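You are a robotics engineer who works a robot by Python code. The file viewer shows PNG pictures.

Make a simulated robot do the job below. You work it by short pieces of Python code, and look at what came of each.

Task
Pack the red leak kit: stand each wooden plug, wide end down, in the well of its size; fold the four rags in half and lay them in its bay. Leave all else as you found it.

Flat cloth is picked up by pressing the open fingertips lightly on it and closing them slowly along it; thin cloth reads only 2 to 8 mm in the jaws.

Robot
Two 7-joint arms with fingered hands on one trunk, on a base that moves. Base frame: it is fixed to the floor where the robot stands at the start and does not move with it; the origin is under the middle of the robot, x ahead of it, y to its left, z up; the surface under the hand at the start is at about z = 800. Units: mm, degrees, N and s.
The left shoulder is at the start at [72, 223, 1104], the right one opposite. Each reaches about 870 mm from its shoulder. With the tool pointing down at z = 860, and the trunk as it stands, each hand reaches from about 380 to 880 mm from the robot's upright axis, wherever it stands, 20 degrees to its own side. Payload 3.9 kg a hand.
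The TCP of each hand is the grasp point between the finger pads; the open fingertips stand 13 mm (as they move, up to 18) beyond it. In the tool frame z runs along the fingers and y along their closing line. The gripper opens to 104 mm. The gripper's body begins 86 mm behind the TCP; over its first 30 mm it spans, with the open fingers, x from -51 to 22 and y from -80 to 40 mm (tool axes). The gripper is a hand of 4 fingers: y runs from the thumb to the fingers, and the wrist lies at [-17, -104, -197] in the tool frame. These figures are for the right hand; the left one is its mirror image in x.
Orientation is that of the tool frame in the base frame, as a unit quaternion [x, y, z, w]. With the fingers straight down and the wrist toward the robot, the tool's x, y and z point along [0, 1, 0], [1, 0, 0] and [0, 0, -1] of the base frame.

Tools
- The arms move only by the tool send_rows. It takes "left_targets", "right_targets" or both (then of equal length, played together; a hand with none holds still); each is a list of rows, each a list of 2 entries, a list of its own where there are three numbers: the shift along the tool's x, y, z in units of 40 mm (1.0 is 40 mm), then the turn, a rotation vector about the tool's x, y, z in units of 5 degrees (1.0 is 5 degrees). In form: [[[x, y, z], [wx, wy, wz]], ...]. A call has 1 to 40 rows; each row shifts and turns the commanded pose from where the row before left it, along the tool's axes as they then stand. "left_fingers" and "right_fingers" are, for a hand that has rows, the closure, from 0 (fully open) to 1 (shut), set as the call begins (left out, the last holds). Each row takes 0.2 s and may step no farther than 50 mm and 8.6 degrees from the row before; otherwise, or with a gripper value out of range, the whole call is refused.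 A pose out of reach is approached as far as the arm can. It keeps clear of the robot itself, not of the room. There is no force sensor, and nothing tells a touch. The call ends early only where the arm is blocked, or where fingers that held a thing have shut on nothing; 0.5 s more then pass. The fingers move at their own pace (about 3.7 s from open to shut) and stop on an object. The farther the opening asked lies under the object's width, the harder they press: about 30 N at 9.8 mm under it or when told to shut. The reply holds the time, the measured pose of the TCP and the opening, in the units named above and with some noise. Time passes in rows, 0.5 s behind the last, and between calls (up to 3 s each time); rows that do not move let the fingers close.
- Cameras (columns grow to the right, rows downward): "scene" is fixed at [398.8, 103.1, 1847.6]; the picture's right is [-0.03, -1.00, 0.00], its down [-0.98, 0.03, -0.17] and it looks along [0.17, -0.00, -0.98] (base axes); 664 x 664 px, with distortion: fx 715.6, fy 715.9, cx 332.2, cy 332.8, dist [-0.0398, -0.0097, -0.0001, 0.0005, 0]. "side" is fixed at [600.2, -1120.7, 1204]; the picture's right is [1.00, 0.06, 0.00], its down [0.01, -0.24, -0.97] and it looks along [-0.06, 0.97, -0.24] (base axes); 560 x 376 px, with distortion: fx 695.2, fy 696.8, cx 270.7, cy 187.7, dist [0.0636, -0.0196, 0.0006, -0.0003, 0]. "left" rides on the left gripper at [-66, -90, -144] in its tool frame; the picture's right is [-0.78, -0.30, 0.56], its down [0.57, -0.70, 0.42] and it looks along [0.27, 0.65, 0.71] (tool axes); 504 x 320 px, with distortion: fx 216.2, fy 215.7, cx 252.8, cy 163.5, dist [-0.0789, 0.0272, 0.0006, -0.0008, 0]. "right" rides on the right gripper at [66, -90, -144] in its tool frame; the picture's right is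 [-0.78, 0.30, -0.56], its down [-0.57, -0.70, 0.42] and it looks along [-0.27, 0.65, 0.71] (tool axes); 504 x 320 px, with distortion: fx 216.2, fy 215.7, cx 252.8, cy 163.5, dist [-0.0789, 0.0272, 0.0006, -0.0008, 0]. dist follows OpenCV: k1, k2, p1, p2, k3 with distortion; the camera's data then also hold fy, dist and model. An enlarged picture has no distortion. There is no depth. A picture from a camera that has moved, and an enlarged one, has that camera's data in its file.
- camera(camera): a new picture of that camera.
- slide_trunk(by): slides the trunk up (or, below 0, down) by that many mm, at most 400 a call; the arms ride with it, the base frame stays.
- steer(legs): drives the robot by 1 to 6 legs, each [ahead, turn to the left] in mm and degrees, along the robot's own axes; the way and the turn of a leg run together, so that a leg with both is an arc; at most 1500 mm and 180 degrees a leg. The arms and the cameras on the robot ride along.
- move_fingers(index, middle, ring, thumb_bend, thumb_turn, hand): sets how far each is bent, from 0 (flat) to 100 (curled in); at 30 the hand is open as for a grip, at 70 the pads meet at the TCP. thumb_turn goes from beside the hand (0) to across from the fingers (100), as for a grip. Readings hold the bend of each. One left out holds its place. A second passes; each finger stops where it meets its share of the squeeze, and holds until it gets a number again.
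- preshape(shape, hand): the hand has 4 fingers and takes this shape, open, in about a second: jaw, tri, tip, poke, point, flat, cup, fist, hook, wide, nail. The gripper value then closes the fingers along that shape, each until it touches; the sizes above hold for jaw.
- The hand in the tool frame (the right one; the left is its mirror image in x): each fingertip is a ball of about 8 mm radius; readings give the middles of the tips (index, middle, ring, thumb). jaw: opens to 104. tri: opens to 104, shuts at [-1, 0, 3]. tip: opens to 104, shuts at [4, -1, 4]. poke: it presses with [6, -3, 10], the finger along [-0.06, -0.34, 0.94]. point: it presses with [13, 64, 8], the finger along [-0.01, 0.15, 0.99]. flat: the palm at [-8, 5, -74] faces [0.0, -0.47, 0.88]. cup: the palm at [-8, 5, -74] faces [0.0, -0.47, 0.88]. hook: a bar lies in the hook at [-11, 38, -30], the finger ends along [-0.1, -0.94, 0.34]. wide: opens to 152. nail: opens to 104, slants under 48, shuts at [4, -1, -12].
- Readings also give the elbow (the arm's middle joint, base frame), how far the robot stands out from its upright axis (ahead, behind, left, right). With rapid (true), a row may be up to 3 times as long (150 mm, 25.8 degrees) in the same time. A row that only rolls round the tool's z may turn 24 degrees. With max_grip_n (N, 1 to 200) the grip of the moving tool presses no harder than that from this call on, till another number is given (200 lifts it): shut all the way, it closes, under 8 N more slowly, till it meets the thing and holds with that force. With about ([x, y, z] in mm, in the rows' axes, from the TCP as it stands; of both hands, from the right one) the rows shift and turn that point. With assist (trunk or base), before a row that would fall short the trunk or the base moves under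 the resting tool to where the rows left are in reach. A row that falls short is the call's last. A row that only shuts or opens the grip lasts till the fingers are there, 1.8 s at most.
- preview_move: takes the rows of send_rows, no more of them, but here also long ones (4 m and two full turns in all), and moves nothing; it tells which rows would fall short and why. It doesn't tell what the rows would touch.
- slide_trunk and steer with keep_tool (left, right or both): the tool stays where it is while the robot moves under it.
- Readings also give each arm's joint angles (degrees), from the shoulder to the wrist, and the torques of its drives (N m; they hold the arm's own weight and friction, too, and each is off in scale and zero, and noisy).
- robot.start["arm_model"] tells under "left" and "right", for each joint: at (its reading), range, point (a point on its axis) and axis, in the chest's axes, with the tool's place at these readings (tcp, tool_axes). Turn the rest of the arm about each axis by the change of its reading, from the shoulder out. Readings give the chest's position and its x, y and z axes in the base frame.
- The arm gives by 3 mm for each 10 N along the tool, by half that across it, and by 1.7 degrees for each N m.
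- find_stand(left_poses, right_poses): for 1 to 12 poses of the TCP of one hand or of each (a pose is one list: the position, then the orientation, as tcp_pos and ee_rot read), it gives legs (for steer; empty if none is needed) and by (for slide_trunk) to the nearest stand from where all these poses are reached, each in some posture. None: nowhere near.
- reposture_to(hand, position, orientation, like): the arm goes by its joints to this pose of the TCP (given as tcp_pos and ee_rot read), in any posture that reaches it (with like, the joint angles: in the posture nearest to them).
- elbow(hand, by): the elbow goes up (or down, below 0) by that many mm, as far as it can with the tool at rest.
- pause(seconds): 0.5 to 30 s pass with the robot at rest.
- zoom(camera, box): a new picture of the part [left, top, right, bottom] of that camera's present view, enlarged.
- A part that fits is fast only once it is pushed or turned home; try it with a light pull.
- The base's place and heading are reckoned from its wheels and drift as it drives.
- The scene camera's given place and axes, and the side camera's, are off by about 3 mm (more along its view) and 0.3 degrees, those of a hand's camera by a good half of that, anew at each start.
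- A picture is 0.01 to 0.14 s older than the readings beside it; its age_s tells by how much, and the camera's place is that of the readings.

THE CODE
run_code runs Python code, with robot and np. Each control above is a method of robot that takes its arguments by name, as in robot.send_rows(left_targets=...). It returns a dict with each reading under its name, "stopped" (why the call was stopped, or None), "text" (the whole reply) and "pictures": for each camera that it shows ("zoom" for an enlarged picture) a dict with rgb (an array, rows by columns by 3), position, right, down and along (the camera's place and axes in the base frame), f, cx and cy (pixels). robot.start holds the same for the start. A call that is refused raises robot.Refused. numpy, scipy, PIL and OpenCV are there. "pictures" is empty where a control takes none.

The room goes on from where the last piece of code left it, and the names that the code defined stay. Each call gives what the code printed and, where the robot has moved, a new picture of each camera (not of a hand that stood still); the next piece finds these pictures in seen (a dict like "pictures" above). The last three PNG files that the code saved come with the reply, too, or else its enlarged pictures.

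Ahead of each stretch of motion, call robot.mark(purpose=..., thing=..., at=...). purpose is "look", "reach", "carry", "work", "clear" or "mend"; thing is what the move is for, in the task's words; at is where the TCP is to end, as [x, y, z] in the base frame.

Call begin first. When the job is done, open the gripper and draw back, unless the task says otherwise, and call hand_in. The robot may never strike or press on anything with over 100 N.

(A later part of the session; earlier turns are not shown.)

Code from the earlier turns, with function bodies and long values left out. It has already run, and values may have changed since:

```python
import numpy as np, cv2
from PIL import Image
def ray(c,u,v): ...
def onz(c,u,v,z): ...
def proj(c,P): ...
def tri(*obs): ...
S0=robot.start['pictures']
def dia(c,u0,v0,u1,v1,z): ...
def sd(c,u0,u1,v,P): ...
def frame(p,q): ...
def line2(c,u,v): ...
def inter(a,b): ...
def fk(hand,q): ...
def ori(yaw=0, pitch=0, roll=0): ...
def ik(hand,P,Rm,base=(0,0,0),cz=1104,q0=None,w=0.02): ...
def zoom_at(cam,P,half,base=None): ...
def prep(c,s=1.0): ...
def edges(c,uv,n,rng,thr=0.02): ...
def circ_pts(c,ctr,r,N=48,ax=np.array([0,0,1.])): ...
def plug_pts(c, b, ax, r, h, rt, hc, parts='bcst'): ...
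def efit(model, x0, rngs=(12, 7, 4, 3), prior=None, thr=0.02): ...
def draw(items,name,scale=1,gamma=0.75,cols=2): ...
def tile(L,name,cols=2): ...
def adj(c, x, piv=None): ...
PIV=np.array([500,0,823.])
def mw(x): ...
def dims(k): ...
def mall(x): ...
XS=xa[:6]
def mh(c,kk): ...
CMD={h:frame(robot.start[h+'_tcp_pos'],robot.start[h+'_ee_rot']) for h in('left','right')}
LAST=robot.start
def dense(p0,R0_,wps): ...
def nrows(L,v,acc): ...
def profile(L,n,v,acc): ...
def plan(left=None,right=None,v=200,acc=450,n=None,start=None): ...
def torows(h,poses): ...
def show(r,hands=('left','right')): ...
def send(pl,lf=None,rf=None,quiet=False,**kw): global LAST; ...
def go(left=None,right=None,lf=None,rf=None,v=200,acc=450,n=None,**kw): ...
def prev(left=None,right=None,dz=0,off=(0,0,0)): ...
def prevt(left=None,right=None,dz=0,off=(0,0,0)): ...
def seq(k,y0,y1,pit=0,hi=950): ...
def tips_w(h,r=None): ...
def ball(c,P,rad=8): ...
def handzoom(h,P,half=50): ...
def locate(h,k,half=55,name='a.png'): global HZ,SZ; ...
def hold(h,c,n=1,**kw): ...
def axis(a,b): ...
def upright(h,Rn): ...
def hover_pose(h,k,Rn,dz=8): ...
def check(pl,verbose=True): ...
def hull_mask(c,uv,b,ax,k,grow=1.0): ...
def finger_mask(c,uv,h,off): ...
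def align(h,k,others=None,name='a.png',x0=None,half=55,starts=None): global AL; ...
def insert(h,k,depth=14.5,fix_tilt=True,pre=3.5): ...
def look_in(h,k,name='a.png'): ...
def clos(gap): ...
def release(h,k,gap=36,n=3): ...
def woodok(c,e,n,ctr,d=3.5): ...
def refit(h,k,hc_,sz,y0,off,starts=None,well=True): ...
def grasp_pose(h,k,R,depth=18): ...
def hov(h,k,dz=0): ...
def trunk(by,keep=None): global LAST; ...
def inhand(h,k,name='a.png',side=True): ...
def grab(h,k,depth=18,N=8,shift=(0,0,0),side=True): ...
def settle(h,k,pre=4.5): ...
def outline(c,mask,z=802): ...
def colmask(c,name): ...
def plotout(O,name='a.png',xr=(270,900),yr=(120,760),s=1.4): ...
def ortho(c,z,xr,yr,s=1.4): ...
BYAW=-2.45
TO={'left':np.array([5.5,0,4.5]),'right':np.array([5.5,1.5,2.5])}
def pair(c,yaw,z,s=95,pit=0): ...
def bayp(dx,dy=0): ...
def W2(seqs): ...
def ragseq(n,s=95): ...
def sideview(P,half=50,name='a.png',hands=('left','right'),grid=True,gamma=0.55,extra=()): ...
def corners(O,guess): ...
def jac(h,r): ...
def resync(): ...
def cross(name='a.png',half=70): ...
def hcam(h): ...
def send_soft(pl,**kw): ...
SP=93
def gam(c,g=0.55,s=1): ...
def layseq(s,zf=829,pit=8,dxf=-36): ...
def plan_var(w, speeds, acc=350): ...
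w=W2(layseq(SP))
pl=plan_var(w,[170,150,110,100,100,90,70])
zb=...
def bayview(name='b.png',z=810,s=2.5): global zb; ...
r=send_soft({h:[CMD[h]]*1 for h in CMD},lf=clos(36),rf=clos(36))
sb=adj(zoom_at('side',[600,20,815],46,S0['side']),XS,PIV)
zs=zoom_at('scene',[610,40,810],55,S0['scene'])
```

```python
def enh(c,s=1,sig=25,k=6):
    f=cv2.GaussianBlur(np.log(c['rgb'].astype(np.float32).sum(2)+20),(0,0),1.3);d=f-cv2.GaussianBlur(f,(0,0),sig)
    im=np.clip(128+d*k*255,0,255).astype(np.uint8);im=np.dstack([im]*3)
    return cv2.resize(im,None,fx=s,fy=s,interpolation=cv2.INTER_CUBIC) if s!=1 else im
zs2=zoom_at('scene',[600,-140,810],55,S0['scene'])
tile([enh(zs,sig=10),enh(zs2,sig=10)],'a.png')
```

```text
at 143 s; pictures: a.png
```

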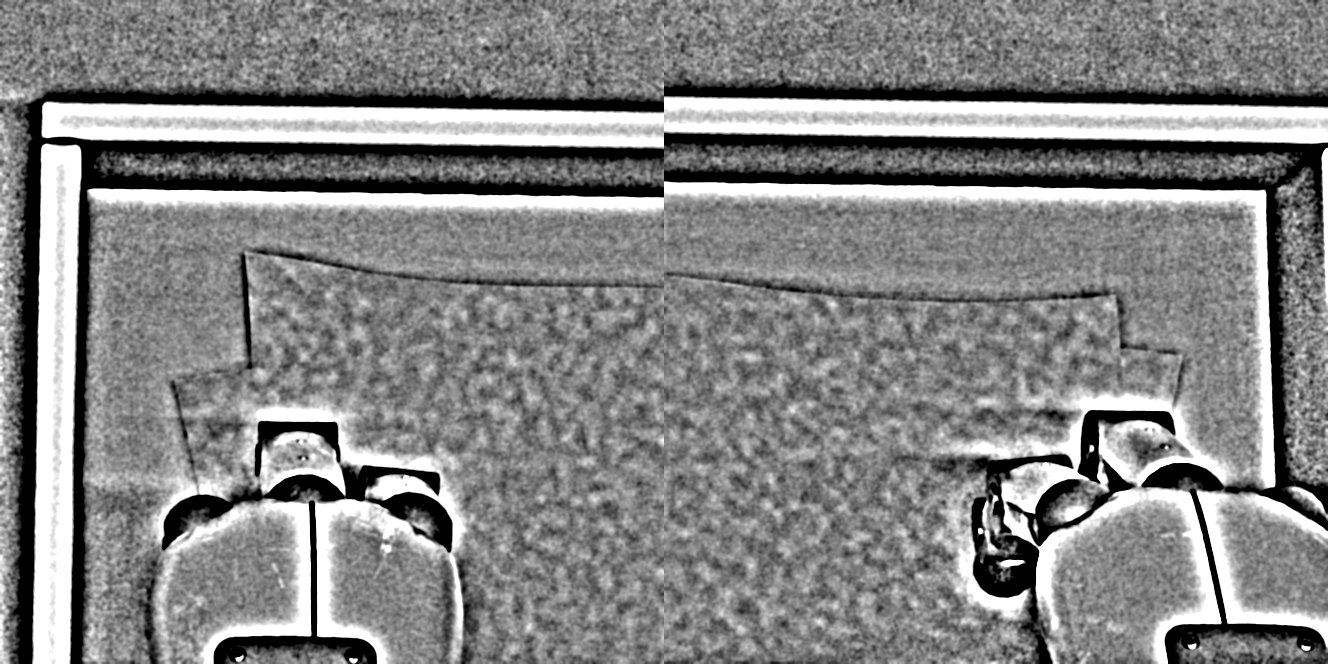

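```python
p0=CMD['left'][0];p1=np.array([p0[0]+1,p0[1],820.6]);p2=p1+[22,-11,0]
robot.mark(purpose='work',thing='green rag',at=p2.round().tolist())
pl=plan(left=[(p1,ori(BYAW,-5),0),(p2,None)],v=35,acc=120)
if check(pl):
    r=send_soft(pl);print(r['left_fingertips']);bayview();cross(half=85)
```

```text
left tcp [537.3  33.3 818.8] err [ 0.5  0.5 -1.8] rot [-0.1  0.   0. ] gap 37.6 q [26, 25, -51, 104, 9, -81, 59] elb [224, 313, 970]
t 145.2 chest [0.2, -0.0, 1203.4] stopped None
[[-8.8, 26.5, 3.6], [11.0, 26.7, 4.4], [30.3, -7.6, -54.4], [0.3, -28.0, 2.6]]
at 145 s; pictures: scene, left, side, b.png, a.png
```

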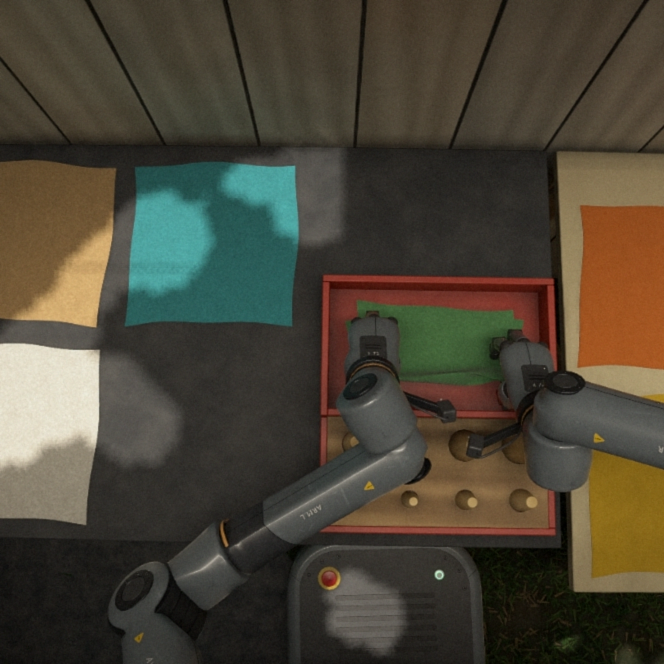

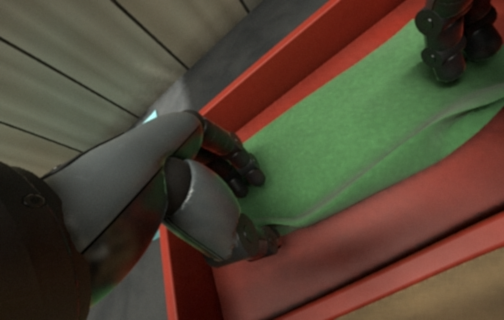

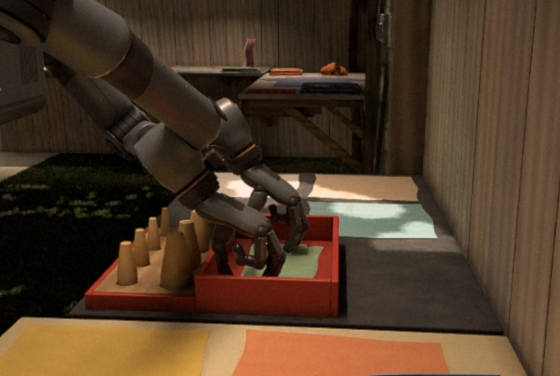

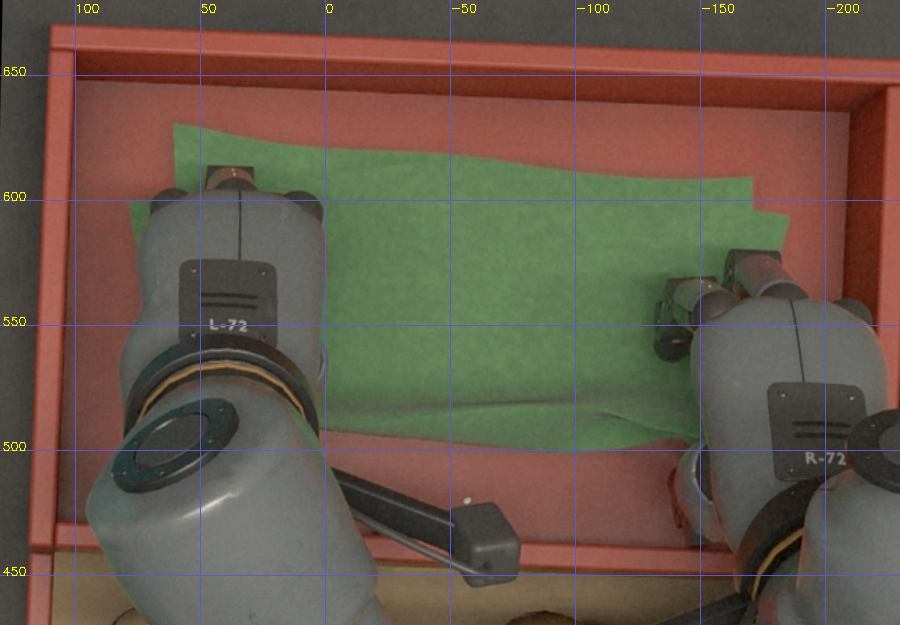

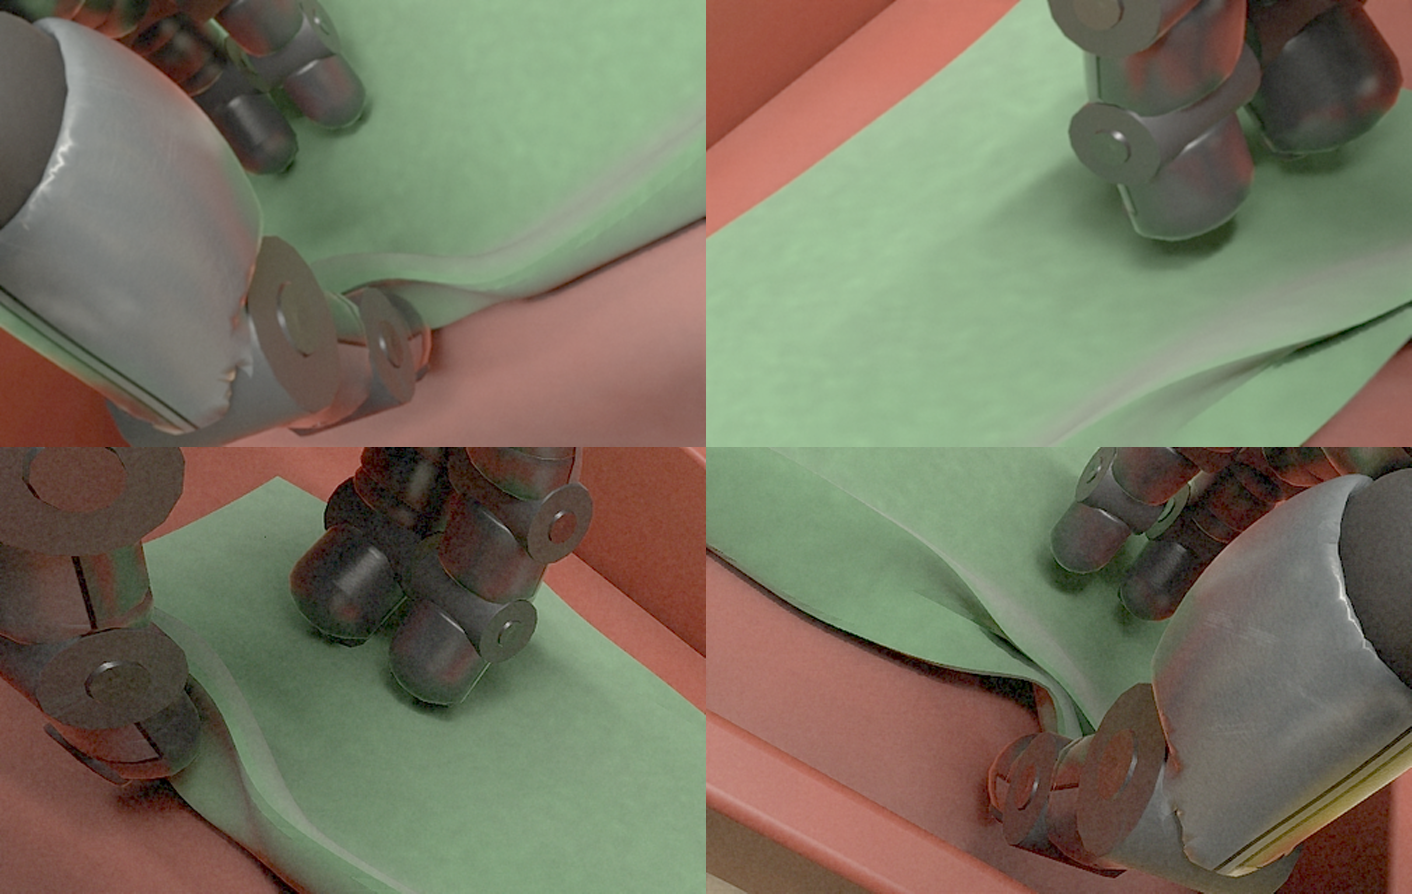

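```python
T=tips_w('left')+TO['left'];print(T)
sb=sideview([575,30,820],46,'a.png',hands=('left',),extra=[np.array([[T[0][0],T[0][1],z] for z in(806,808,810)]),np.array([[T[1][0],T[1][1],z] for z in(806,808,810)])])
im=Image.open('a.png').crop((300,250,800,600)).resize((1250,875),Image.BICUBIC);im.save('a.png')
```

```text
[[569.   22.4 817.4]
 [570.   42.2 816.6]
 [541.8  62.8 878.1]
 [515.2  33.8 823.2]]
at 145 s; pictures: a.png
```

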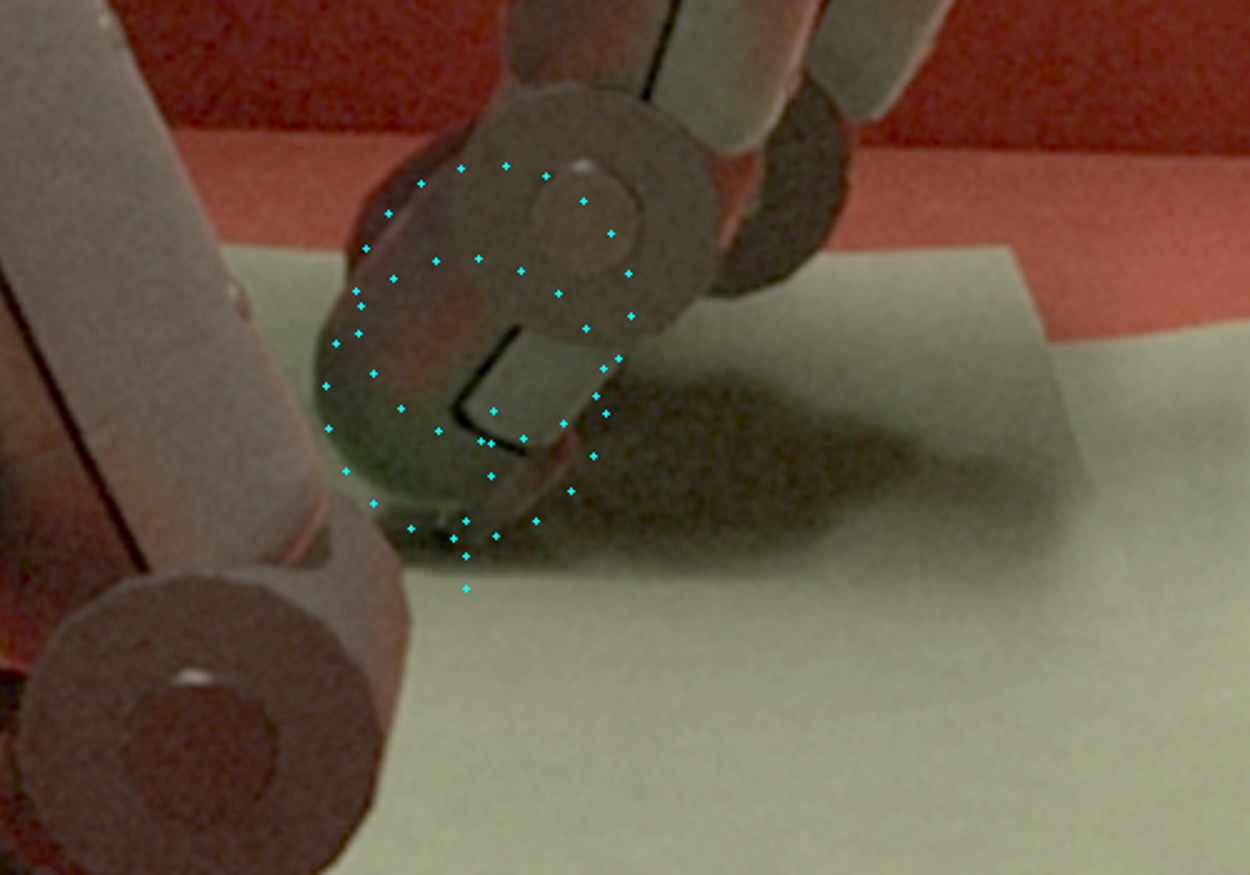

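```python
p1=CMD['left'][0]+[0,0,-3.0]
robot.mark(purpose='work',thing='green rag',at=(p1+[2,-9,0]).round().tolist())
Tb=np.array(LAST['left_joint torques'])
r=go(left=[(p1,None)],v=30,acc=120);print(np.round(np.array(r['left_joint torques'])-Tb,2).tolist())
pl=plan(left=[(p1+[2,-9,0.5],None)],v=12,acc=60,n=7)
r=send_soft(pl,lf=clos(78));print(r['left_fingertips'],np.round(np.array(r['left_joint torques'])-Tb,2).tolist());bayview();cross(half=85)
```

```text
left tcp [537.2  32.9 816.8] err [ 0.4  0.1 -0.8] rot [-0.2 -0.1  0.1] gap 37.7 q [26, 25, -52, 104, 9, -81, 59] elb [223, 313, 970]
t 146.0 chest [0.0, -0.0, 1203.4] stopped None
[-1.18, 0.7, -0.76, -0.62, 0.29, -0.18, -0.02]
left tcp [539.6  24.8 818.3] err [0.8 1.  0.2] rot [-0.  -0.5  0.3] gap 80.3 q [27, 24, -52, 103, 8, -81, 59] elb [227, 306, 970]
t 148.7 chest [-0.4, 0.2, 1203.4] stopped None
[[-11.7, 47.5, 4.1], [11.3, 46.5, 4.6], [30.3, -7.6, -54.4], [-0.4, -48.5, 3.0]] [-1.49, -1.0, -1.21, -1.28, 0.58, -0.13, -0.02]
at 149 s; pictures: scene, left, side, b.png, a.png
```

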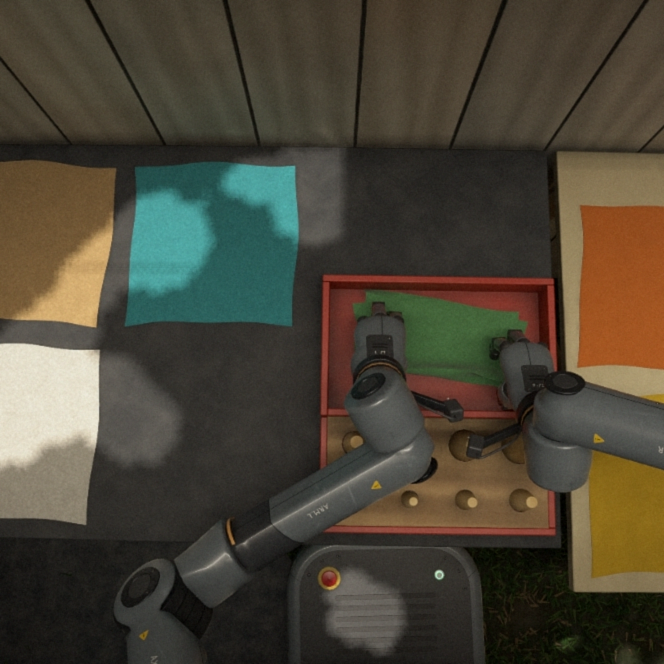

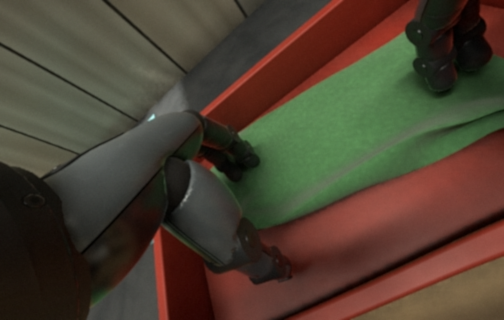

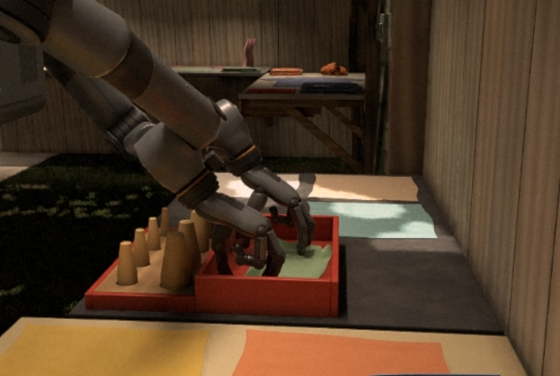

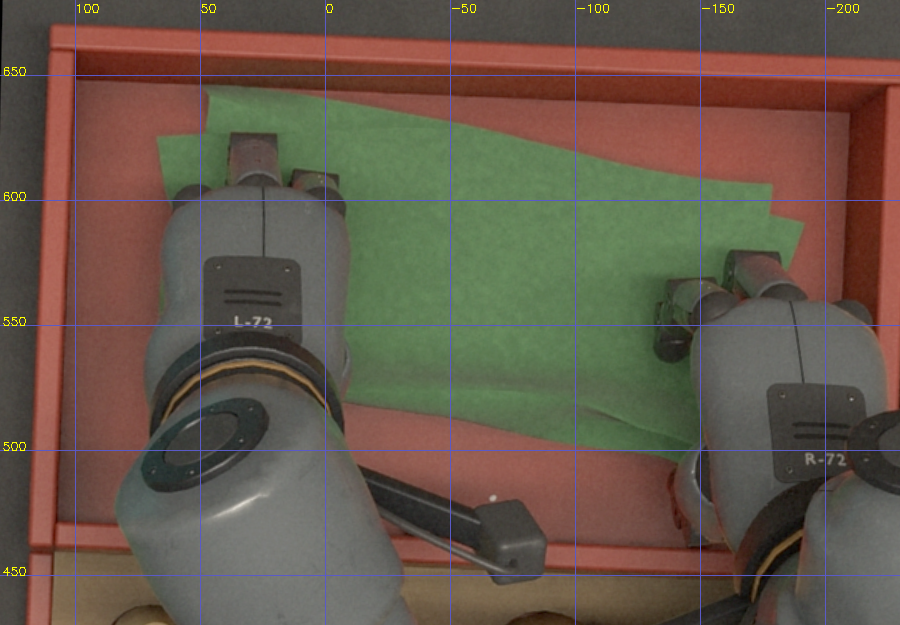

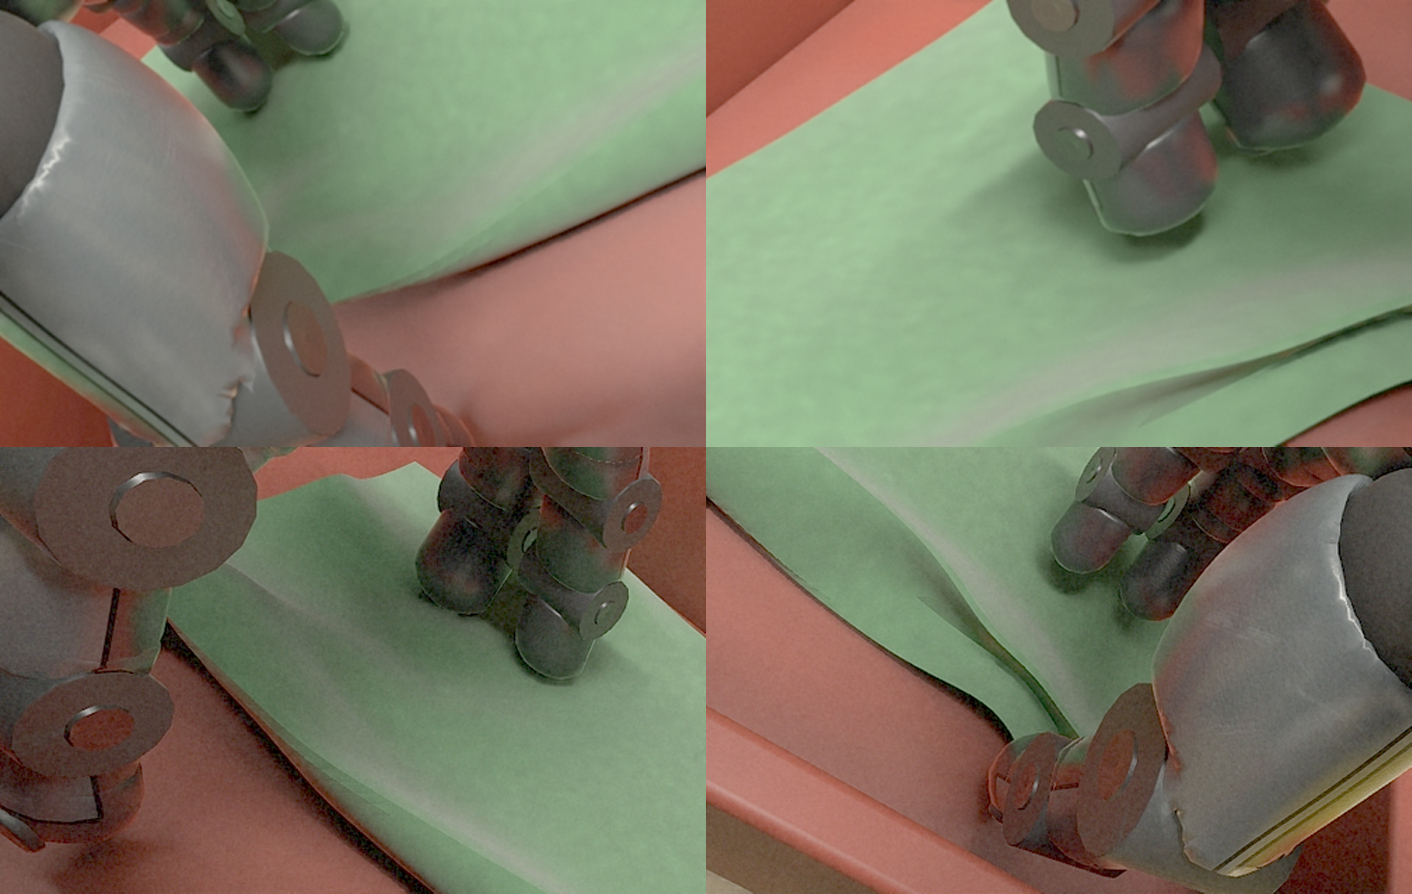

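```python
p1=CMD['left'][0]+[-20,2,-0.8]
robot.mark(purpose='mend',thing='green rag',at=p1.round().tolist())
pl=plan(left=[(p1,None)],v=25,acc=80)
r=send_soft(pl,lf=clos(64));print(r['left_fingertips']);bayview()
```

```text
left tcp [520.6  26.  817.8] err [1.8 0.2 0.5] rot [-0.1 -0.5  0.1] gap 66.2 q [24, 25, -53, 107, 7, -82, 60] elb [215, 313, 965]
t 150.3 chest [-0.1, -0.1, 1203.4] stopped None
[[-11.6, 40.6, 3.9], [11.3, 42.2, 4.0], [30.7, -6.9, -53.3], [0.0, -41.5, 2.7]]
at 150 s; pictures: scene, left, side, b.png
```

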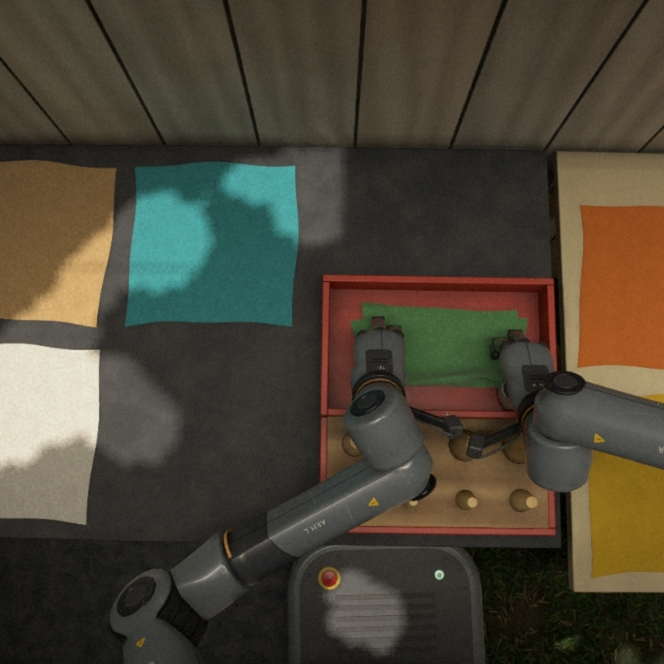

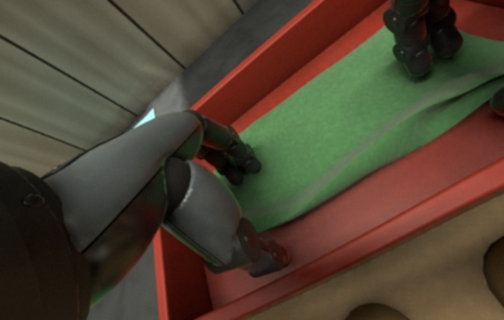

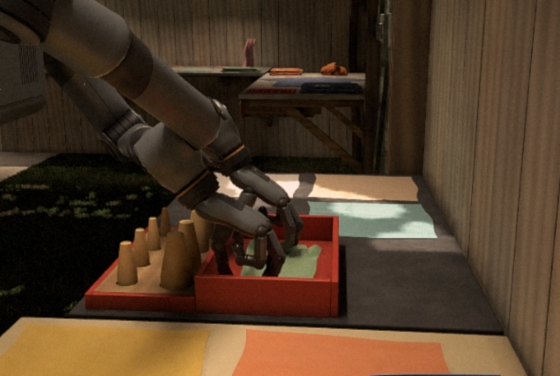

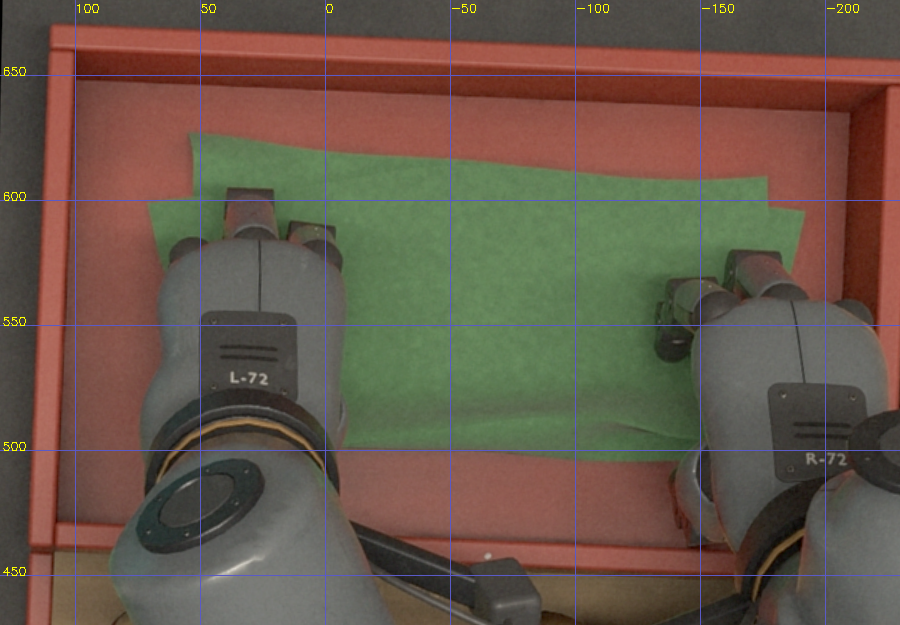

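```python
pL=CMD['left'][0];pR=CMD['right'][0]
tL=np.array([590,290,905.]);tR=np.array([520,-150,900.])
robot.mark(purpose='clear',thing='green rag',at=tL.round().tolist())
pl=plan(left=[(pL+[2,0,70],ori(BYAW),30),(tL,None)],right=[(pR+[2,0,40],ori(BYAW),20),(tR,None)],v=170)
if check(pl):
    r=send_soft(pl,lf=clos(50));bayview()
    a=zoom_at('right',[520,-170,808],80);tile([gam(a,s=2)],'a.png')
    sb=sideview([560,-20,815],75,'c.png',hands=())
```

```text
left tcp [590.9 291.5 903.8] err [ 0.9  1.5 -1.2] rot [-0.2  0.1  0.2] gap 51.1 q [15, 52, -21, 112, 35, -70, 35] elb [167, 438, 1033]
right tcp [ 520.1 -149.1  898.8] err [ 0.1  0.9 -1.2] rot [ 0.2 -0.   0. ] gap 37.0 q [88, 70, -100, 116, -129, 54, -95] elb [287, -425, 1274]
t 153.1 chest [0.2, -0.0, 1203.9] stopped None
at 153 s; pictures: scene, right, left, side, b.png, a.png, c.png
```

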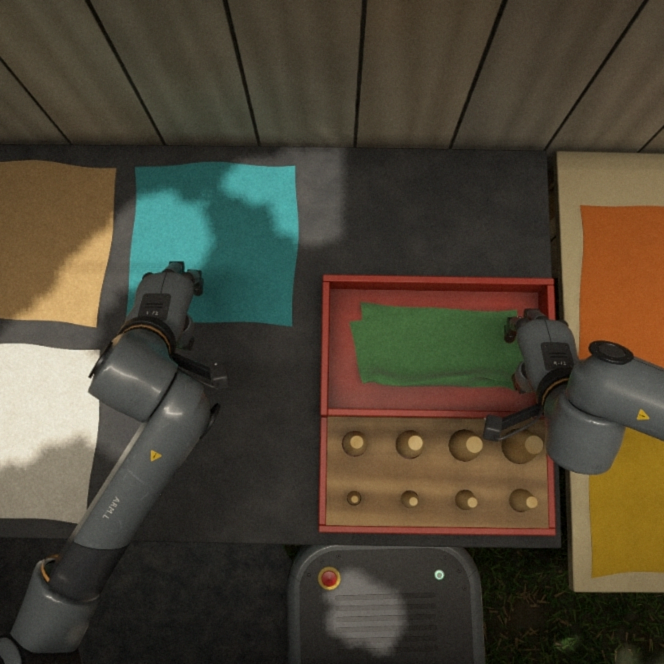

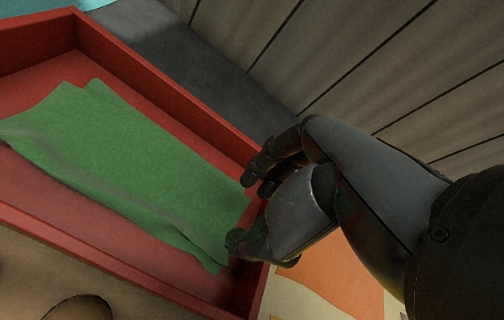

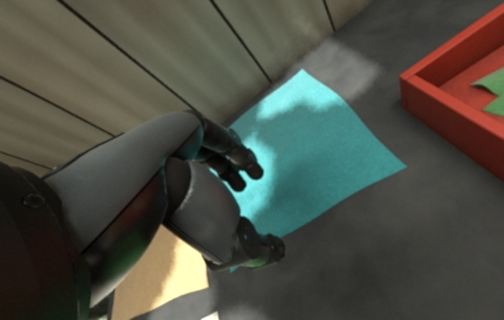

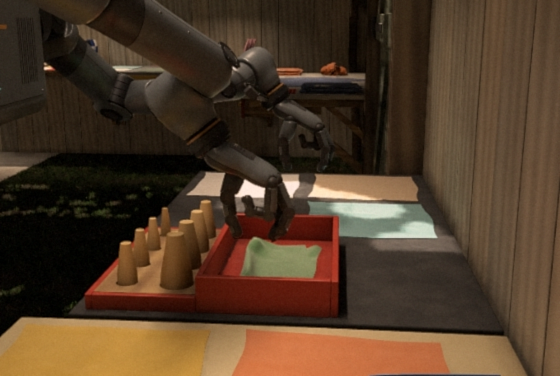

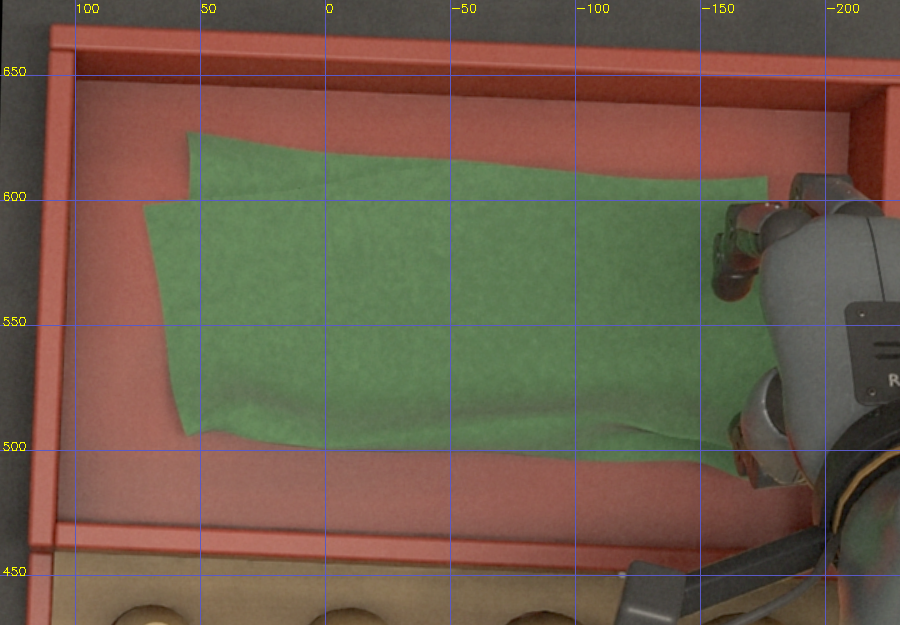

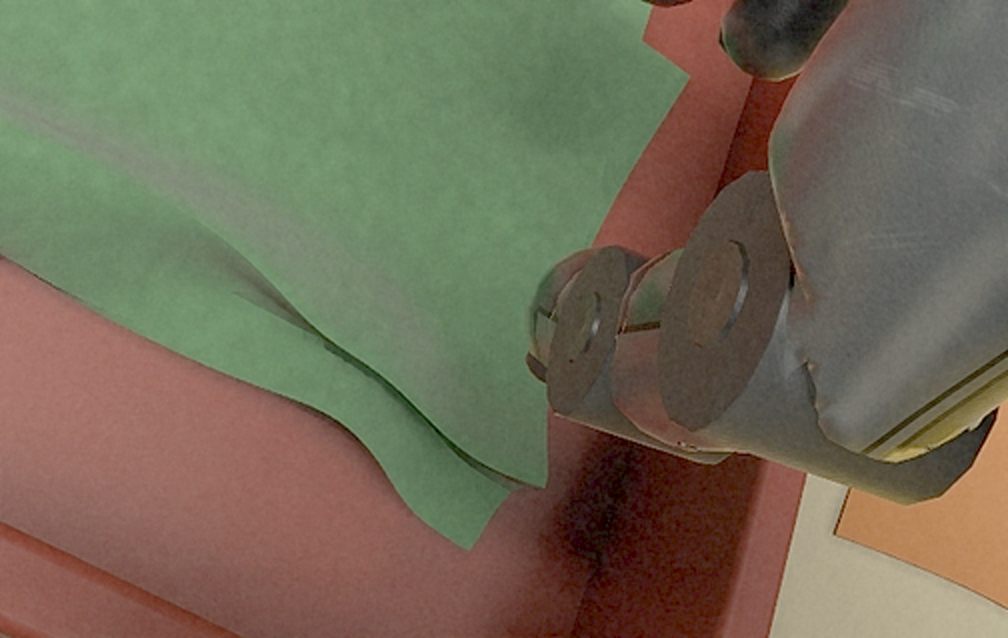

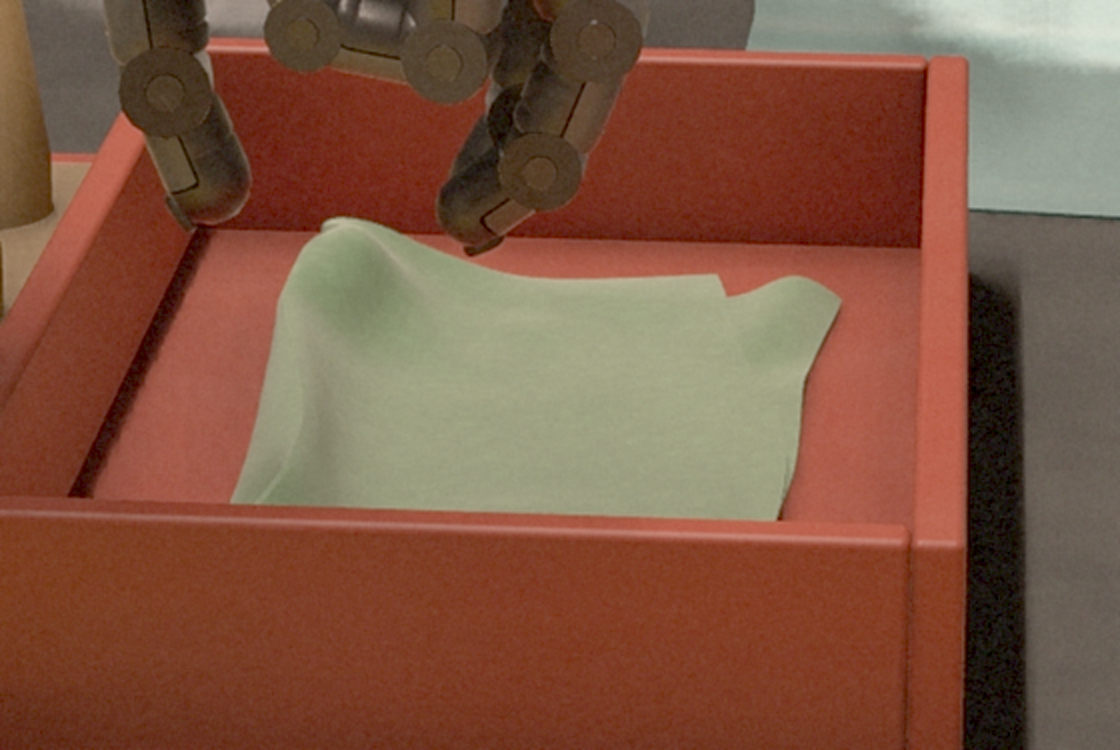

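```python
Rt=ori(BYAW,-6)
tipw=np.array([590,63.5,808+8])           # wanted middle of the index tip when it touches
def tcp_for(h,tipw,R,tip): return tipw-TO[h]-R@np.array(tip)
th=tcp_for('right',tipw+[0,0,22],Rt,[8,26,4])
robot.mark(purpose='mend',thing='green rag',at=th.round().tolist())
r=robot.preshape(shape='tip',hand='right');LAST=r;print(r['right_fingertips'],r['right_bend'])
pl=plan(right=[(th+[-5,-25,55],ori(BYAW,-4),40),(th,Rt)],v=130,n=12)
if check(pl):
    r=send_soft(pl,rf=clos(36));print(r['right_fingertips'],r['right_bend'])
    T=tips_w('right')+TO['right'];print(T)
    sb=sideview([585,55,830],46,'a.png',hands=('right',),extra=[np.array([[T[0][0],T[0][1],z] for z in(806,808,810)])])
    a=adj(zoom_at('right',T[0]-[0,0,15],70),np.r_[4.5,3,4.5,0,0,0])
    draw([(a,*ball(a,T[0])),(a,proj(a,[[598,72,808],[627,54,809],[599.5,54,808],[T[0][0],T[0][1],808]]),None)],'b.png',scale=2,gamma=0.55)
```

```text
[[12.9, 56.9, 3.4], [-11.5, -3.5, -44.2], [-29.9, -6.9, -54.2], [0.3, -58.7, 1.9]] [33.0, 92.0, 95.0, 37.0, 98.0]
right tcp [559.8  56.2 840.6] err [ 0.1  1.1 -1.6] rot [ 0.  -0.2 -0.1] gap 36.2 q [85, 27, -94, 79, -121, 61, -95] elb [379, -247, 1203]
t 157.1 chest [0.2, 0.2, 1203.6] stopped None
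[[8.9, 25.8, 4.6], [-10.9, -3.2, -45.8], [-29.9, -6.9, -54.2], [-0.1, -27.2, 2.8]] [56.0, 93.0, 95.0, 56.0, 100.0]
[[589.9  65.5 835.9]
 [565.3  46.7 889. ]
 [561.6  27.9 897.7]
 [537.   58.8 843.1]]
at 157 s; pictures: scene, right, side, a.png, b.png
```

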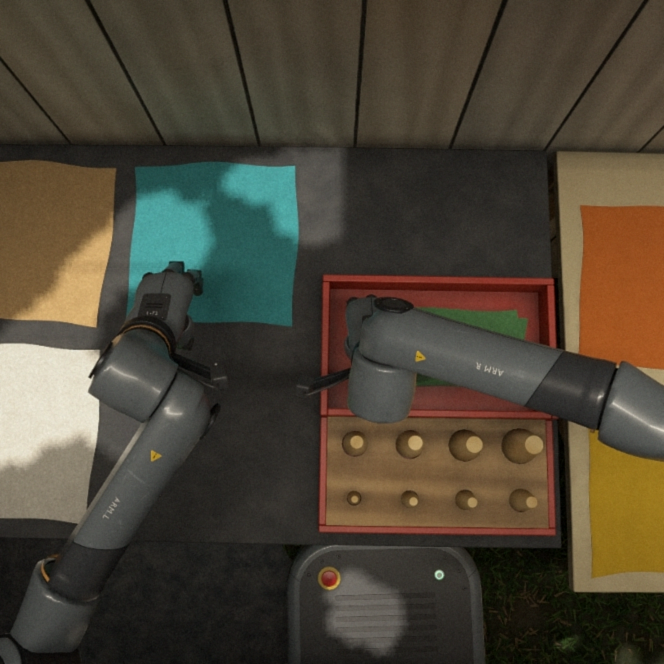

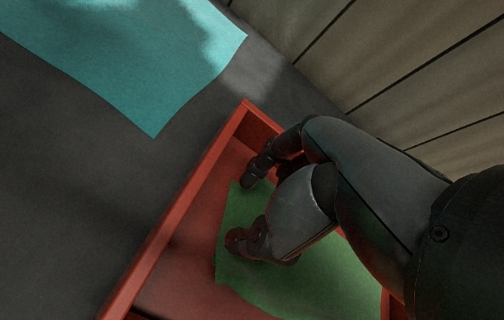

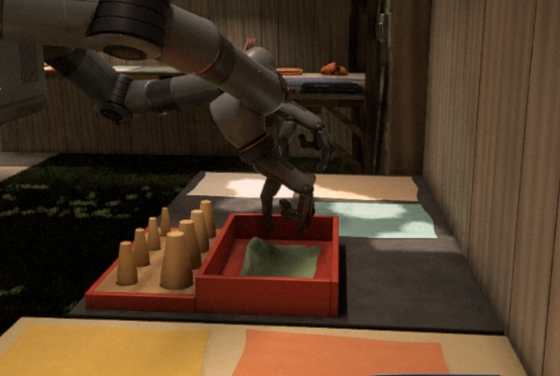

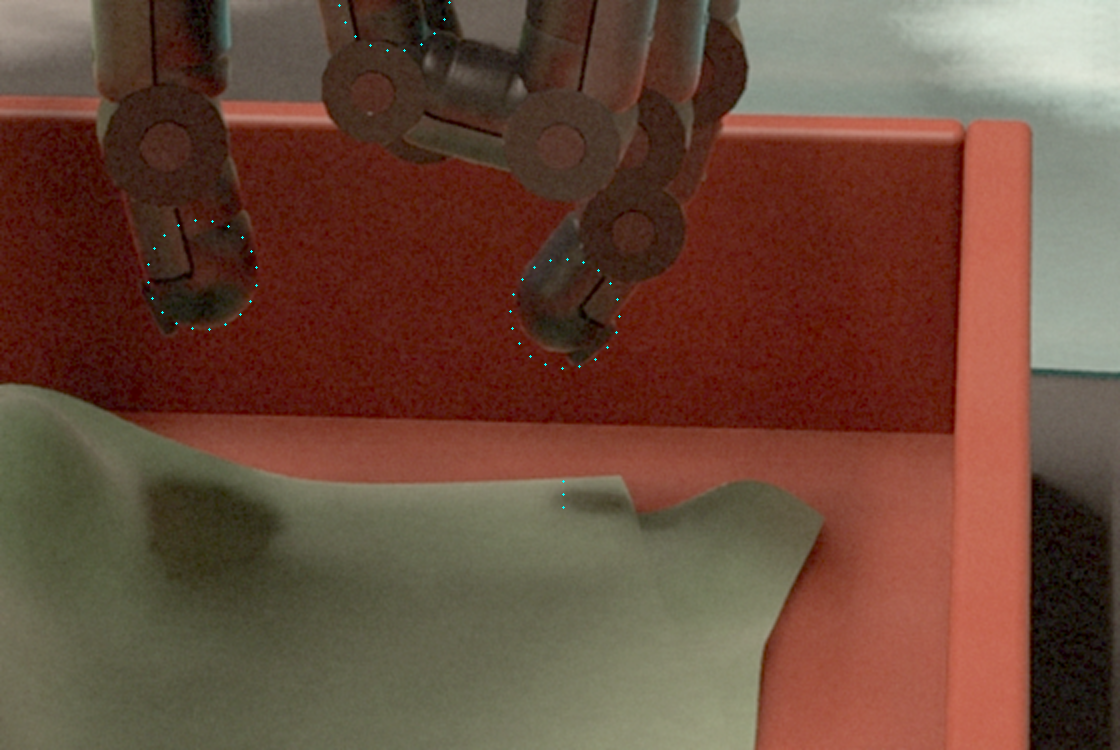

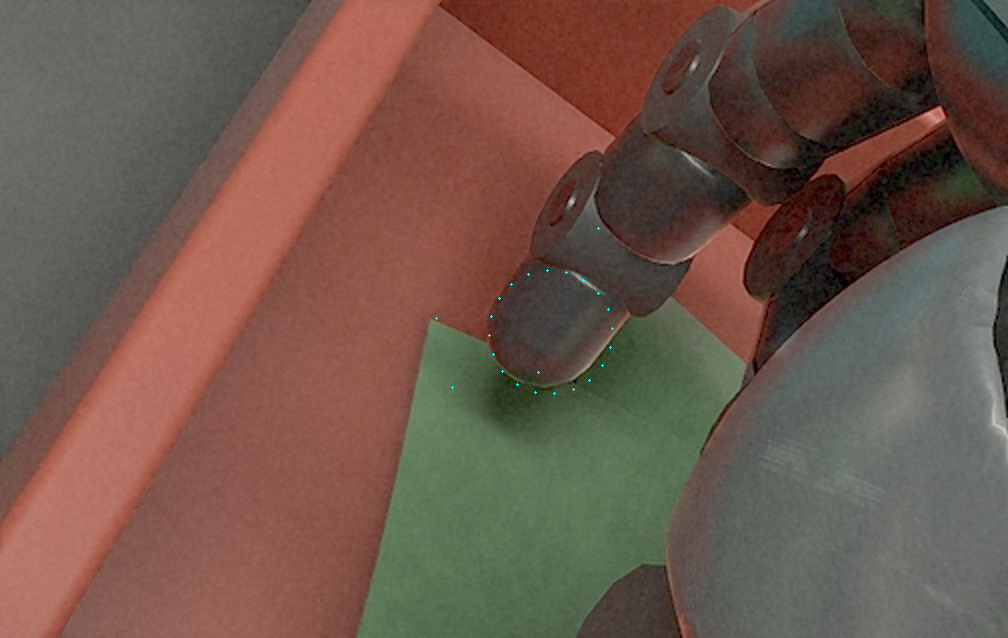

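```python
p0=CMD['right'][0];p1=p0+[-3,-2,-24];p2=p1+[24,-5,0]
robot.mark(purpose='mend',thing='green rag',at=p2.round().tolist())
pl=plan_var({'right':[(p1,None,0),(p2,None)]},[45,22],acc=120)
r=send_soft(pl);print(r['right_fingertips'])
T=tips_w('right')+TO['right']
sb=sideview([570,55,825],56,'a.png',hands=())
a=zoom_at('right',T[0]-[25,0,8],100);tile([gam(a,s=2)],'b.png')
```

```text
right tcp [580.6  49.6 819.6] err [-0.1  1.5  1.4] rot [ 0.2 -0.5 -0.1] gap 35.0 q [83, 26, -95, 73, -121, 58, -98] elb [378, -242, 1189]
t 159.5 chest [-0.6, -0.2, 1203.7] stopped None
[[9.2, 26.2, 4.9], [-10.9, -3.2, -45.8], [-29.9, -6.9, -54.2], [0.2, -28.4, 2.2]]
at 160 s; pictures: scene, right, side, a.png, b.png
```

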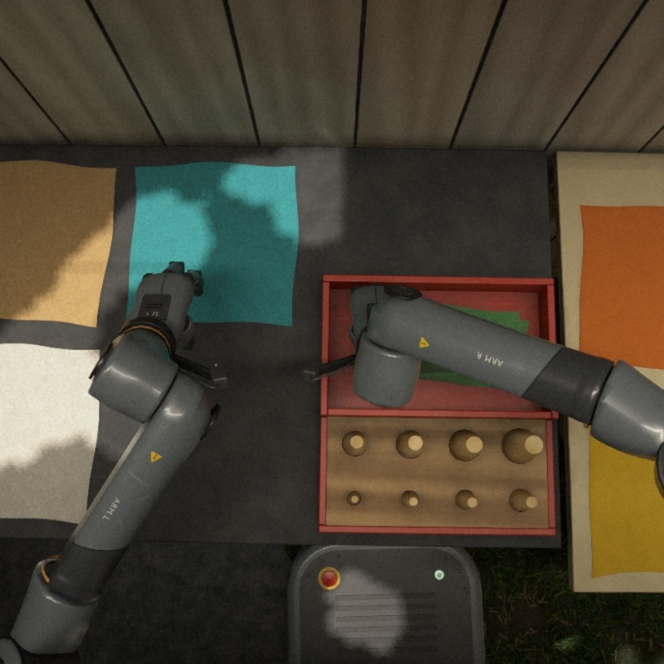

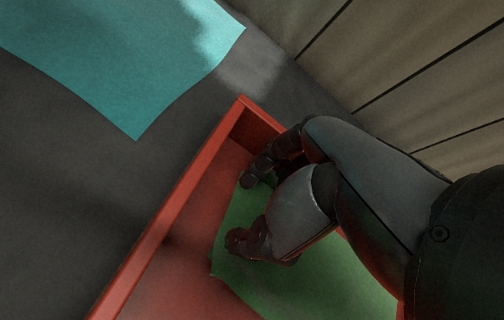

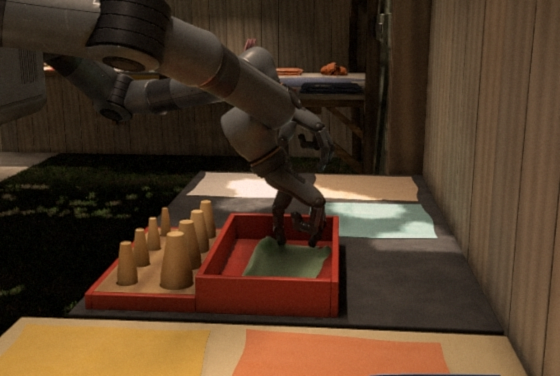

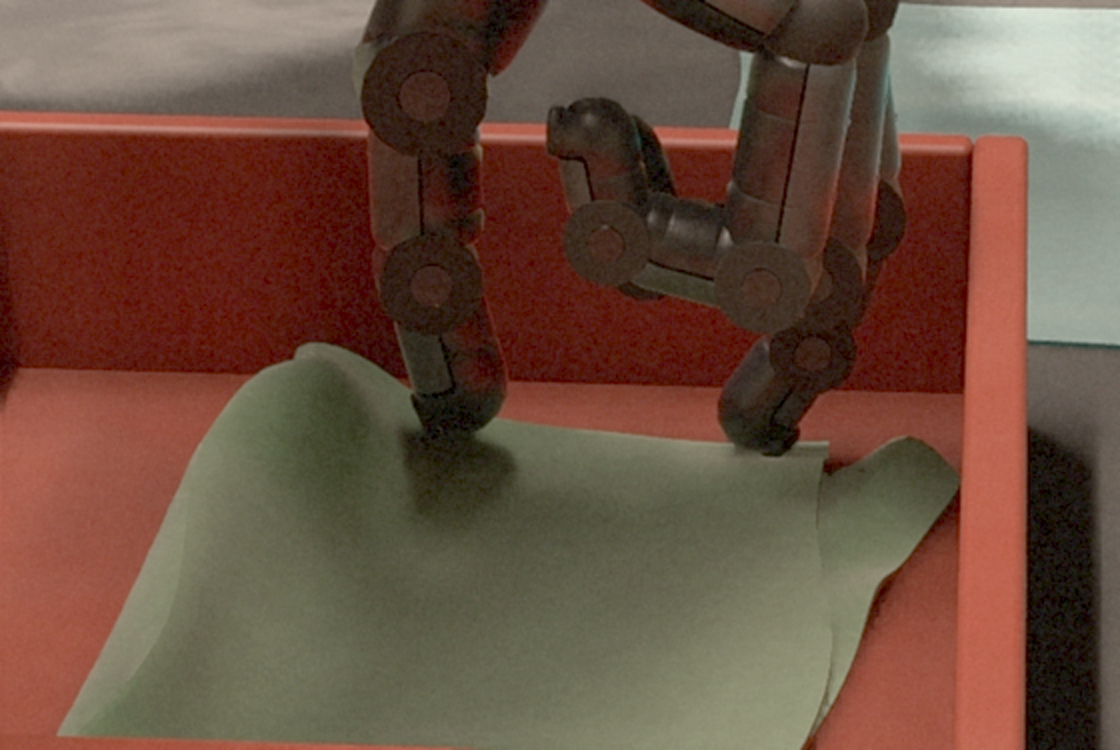

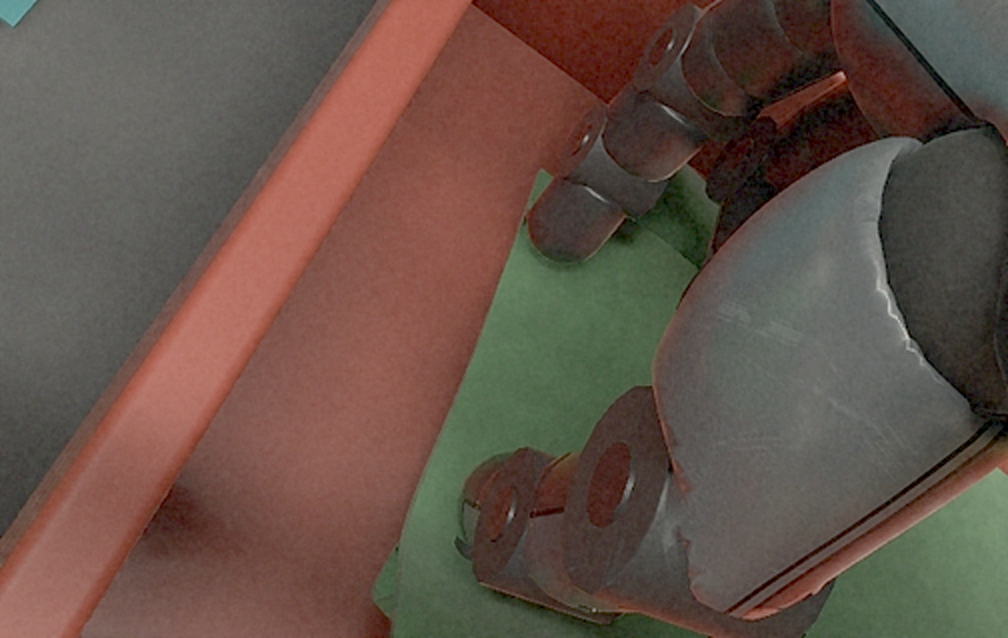

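```python
ac=adj(a,np.r_[4.5,3,4.5,0,0,0])
for n,(u,v) in dict(topcorner=(541,169),e1=(500,282),e2=(455,395),e3=(415,495),emerge=(633,218),lowend=(375,595)).items(): print(n,onz(ac,u/2,v/2,808))
print(tips_w('right')+TO['right'])
o,d=ray(sb,958/2,480/2);print('bottom corner',o+d*(808-o[2])/d[2]);o,d=ray(sb,829/2,441/2);print('top corner',o+d*(808-o[2])/d[2])
cl=hcam('left');zl=adj(robot.zoom(camera='left',box=[400,50,504,130])['pictures']['zoom'],np.r_[5.5,1,4.7,0,0,0]);tile([gam(zl,s=2)],'a.png')
```

```text
topcorner [622.1  66.7 808. ]
e1 [596.4  65.2 808. ]
e2 [573.6  64.5 808. ]
e3 [555.8  64.1 808. ]
emerge [624.4  44.3 808. ]
lowend [539.8  63.7 808. ]
[[611.1  59.2 814.7]
 [585.8  40.  868. ]
 [582.1  21.1 876.6]
 [556.7  52.6 822.6]]
bottom corner [645.8  47.2 808. ]
top corner [623.3  67.9 808. ]
at 160 s; pictures: a.png
```

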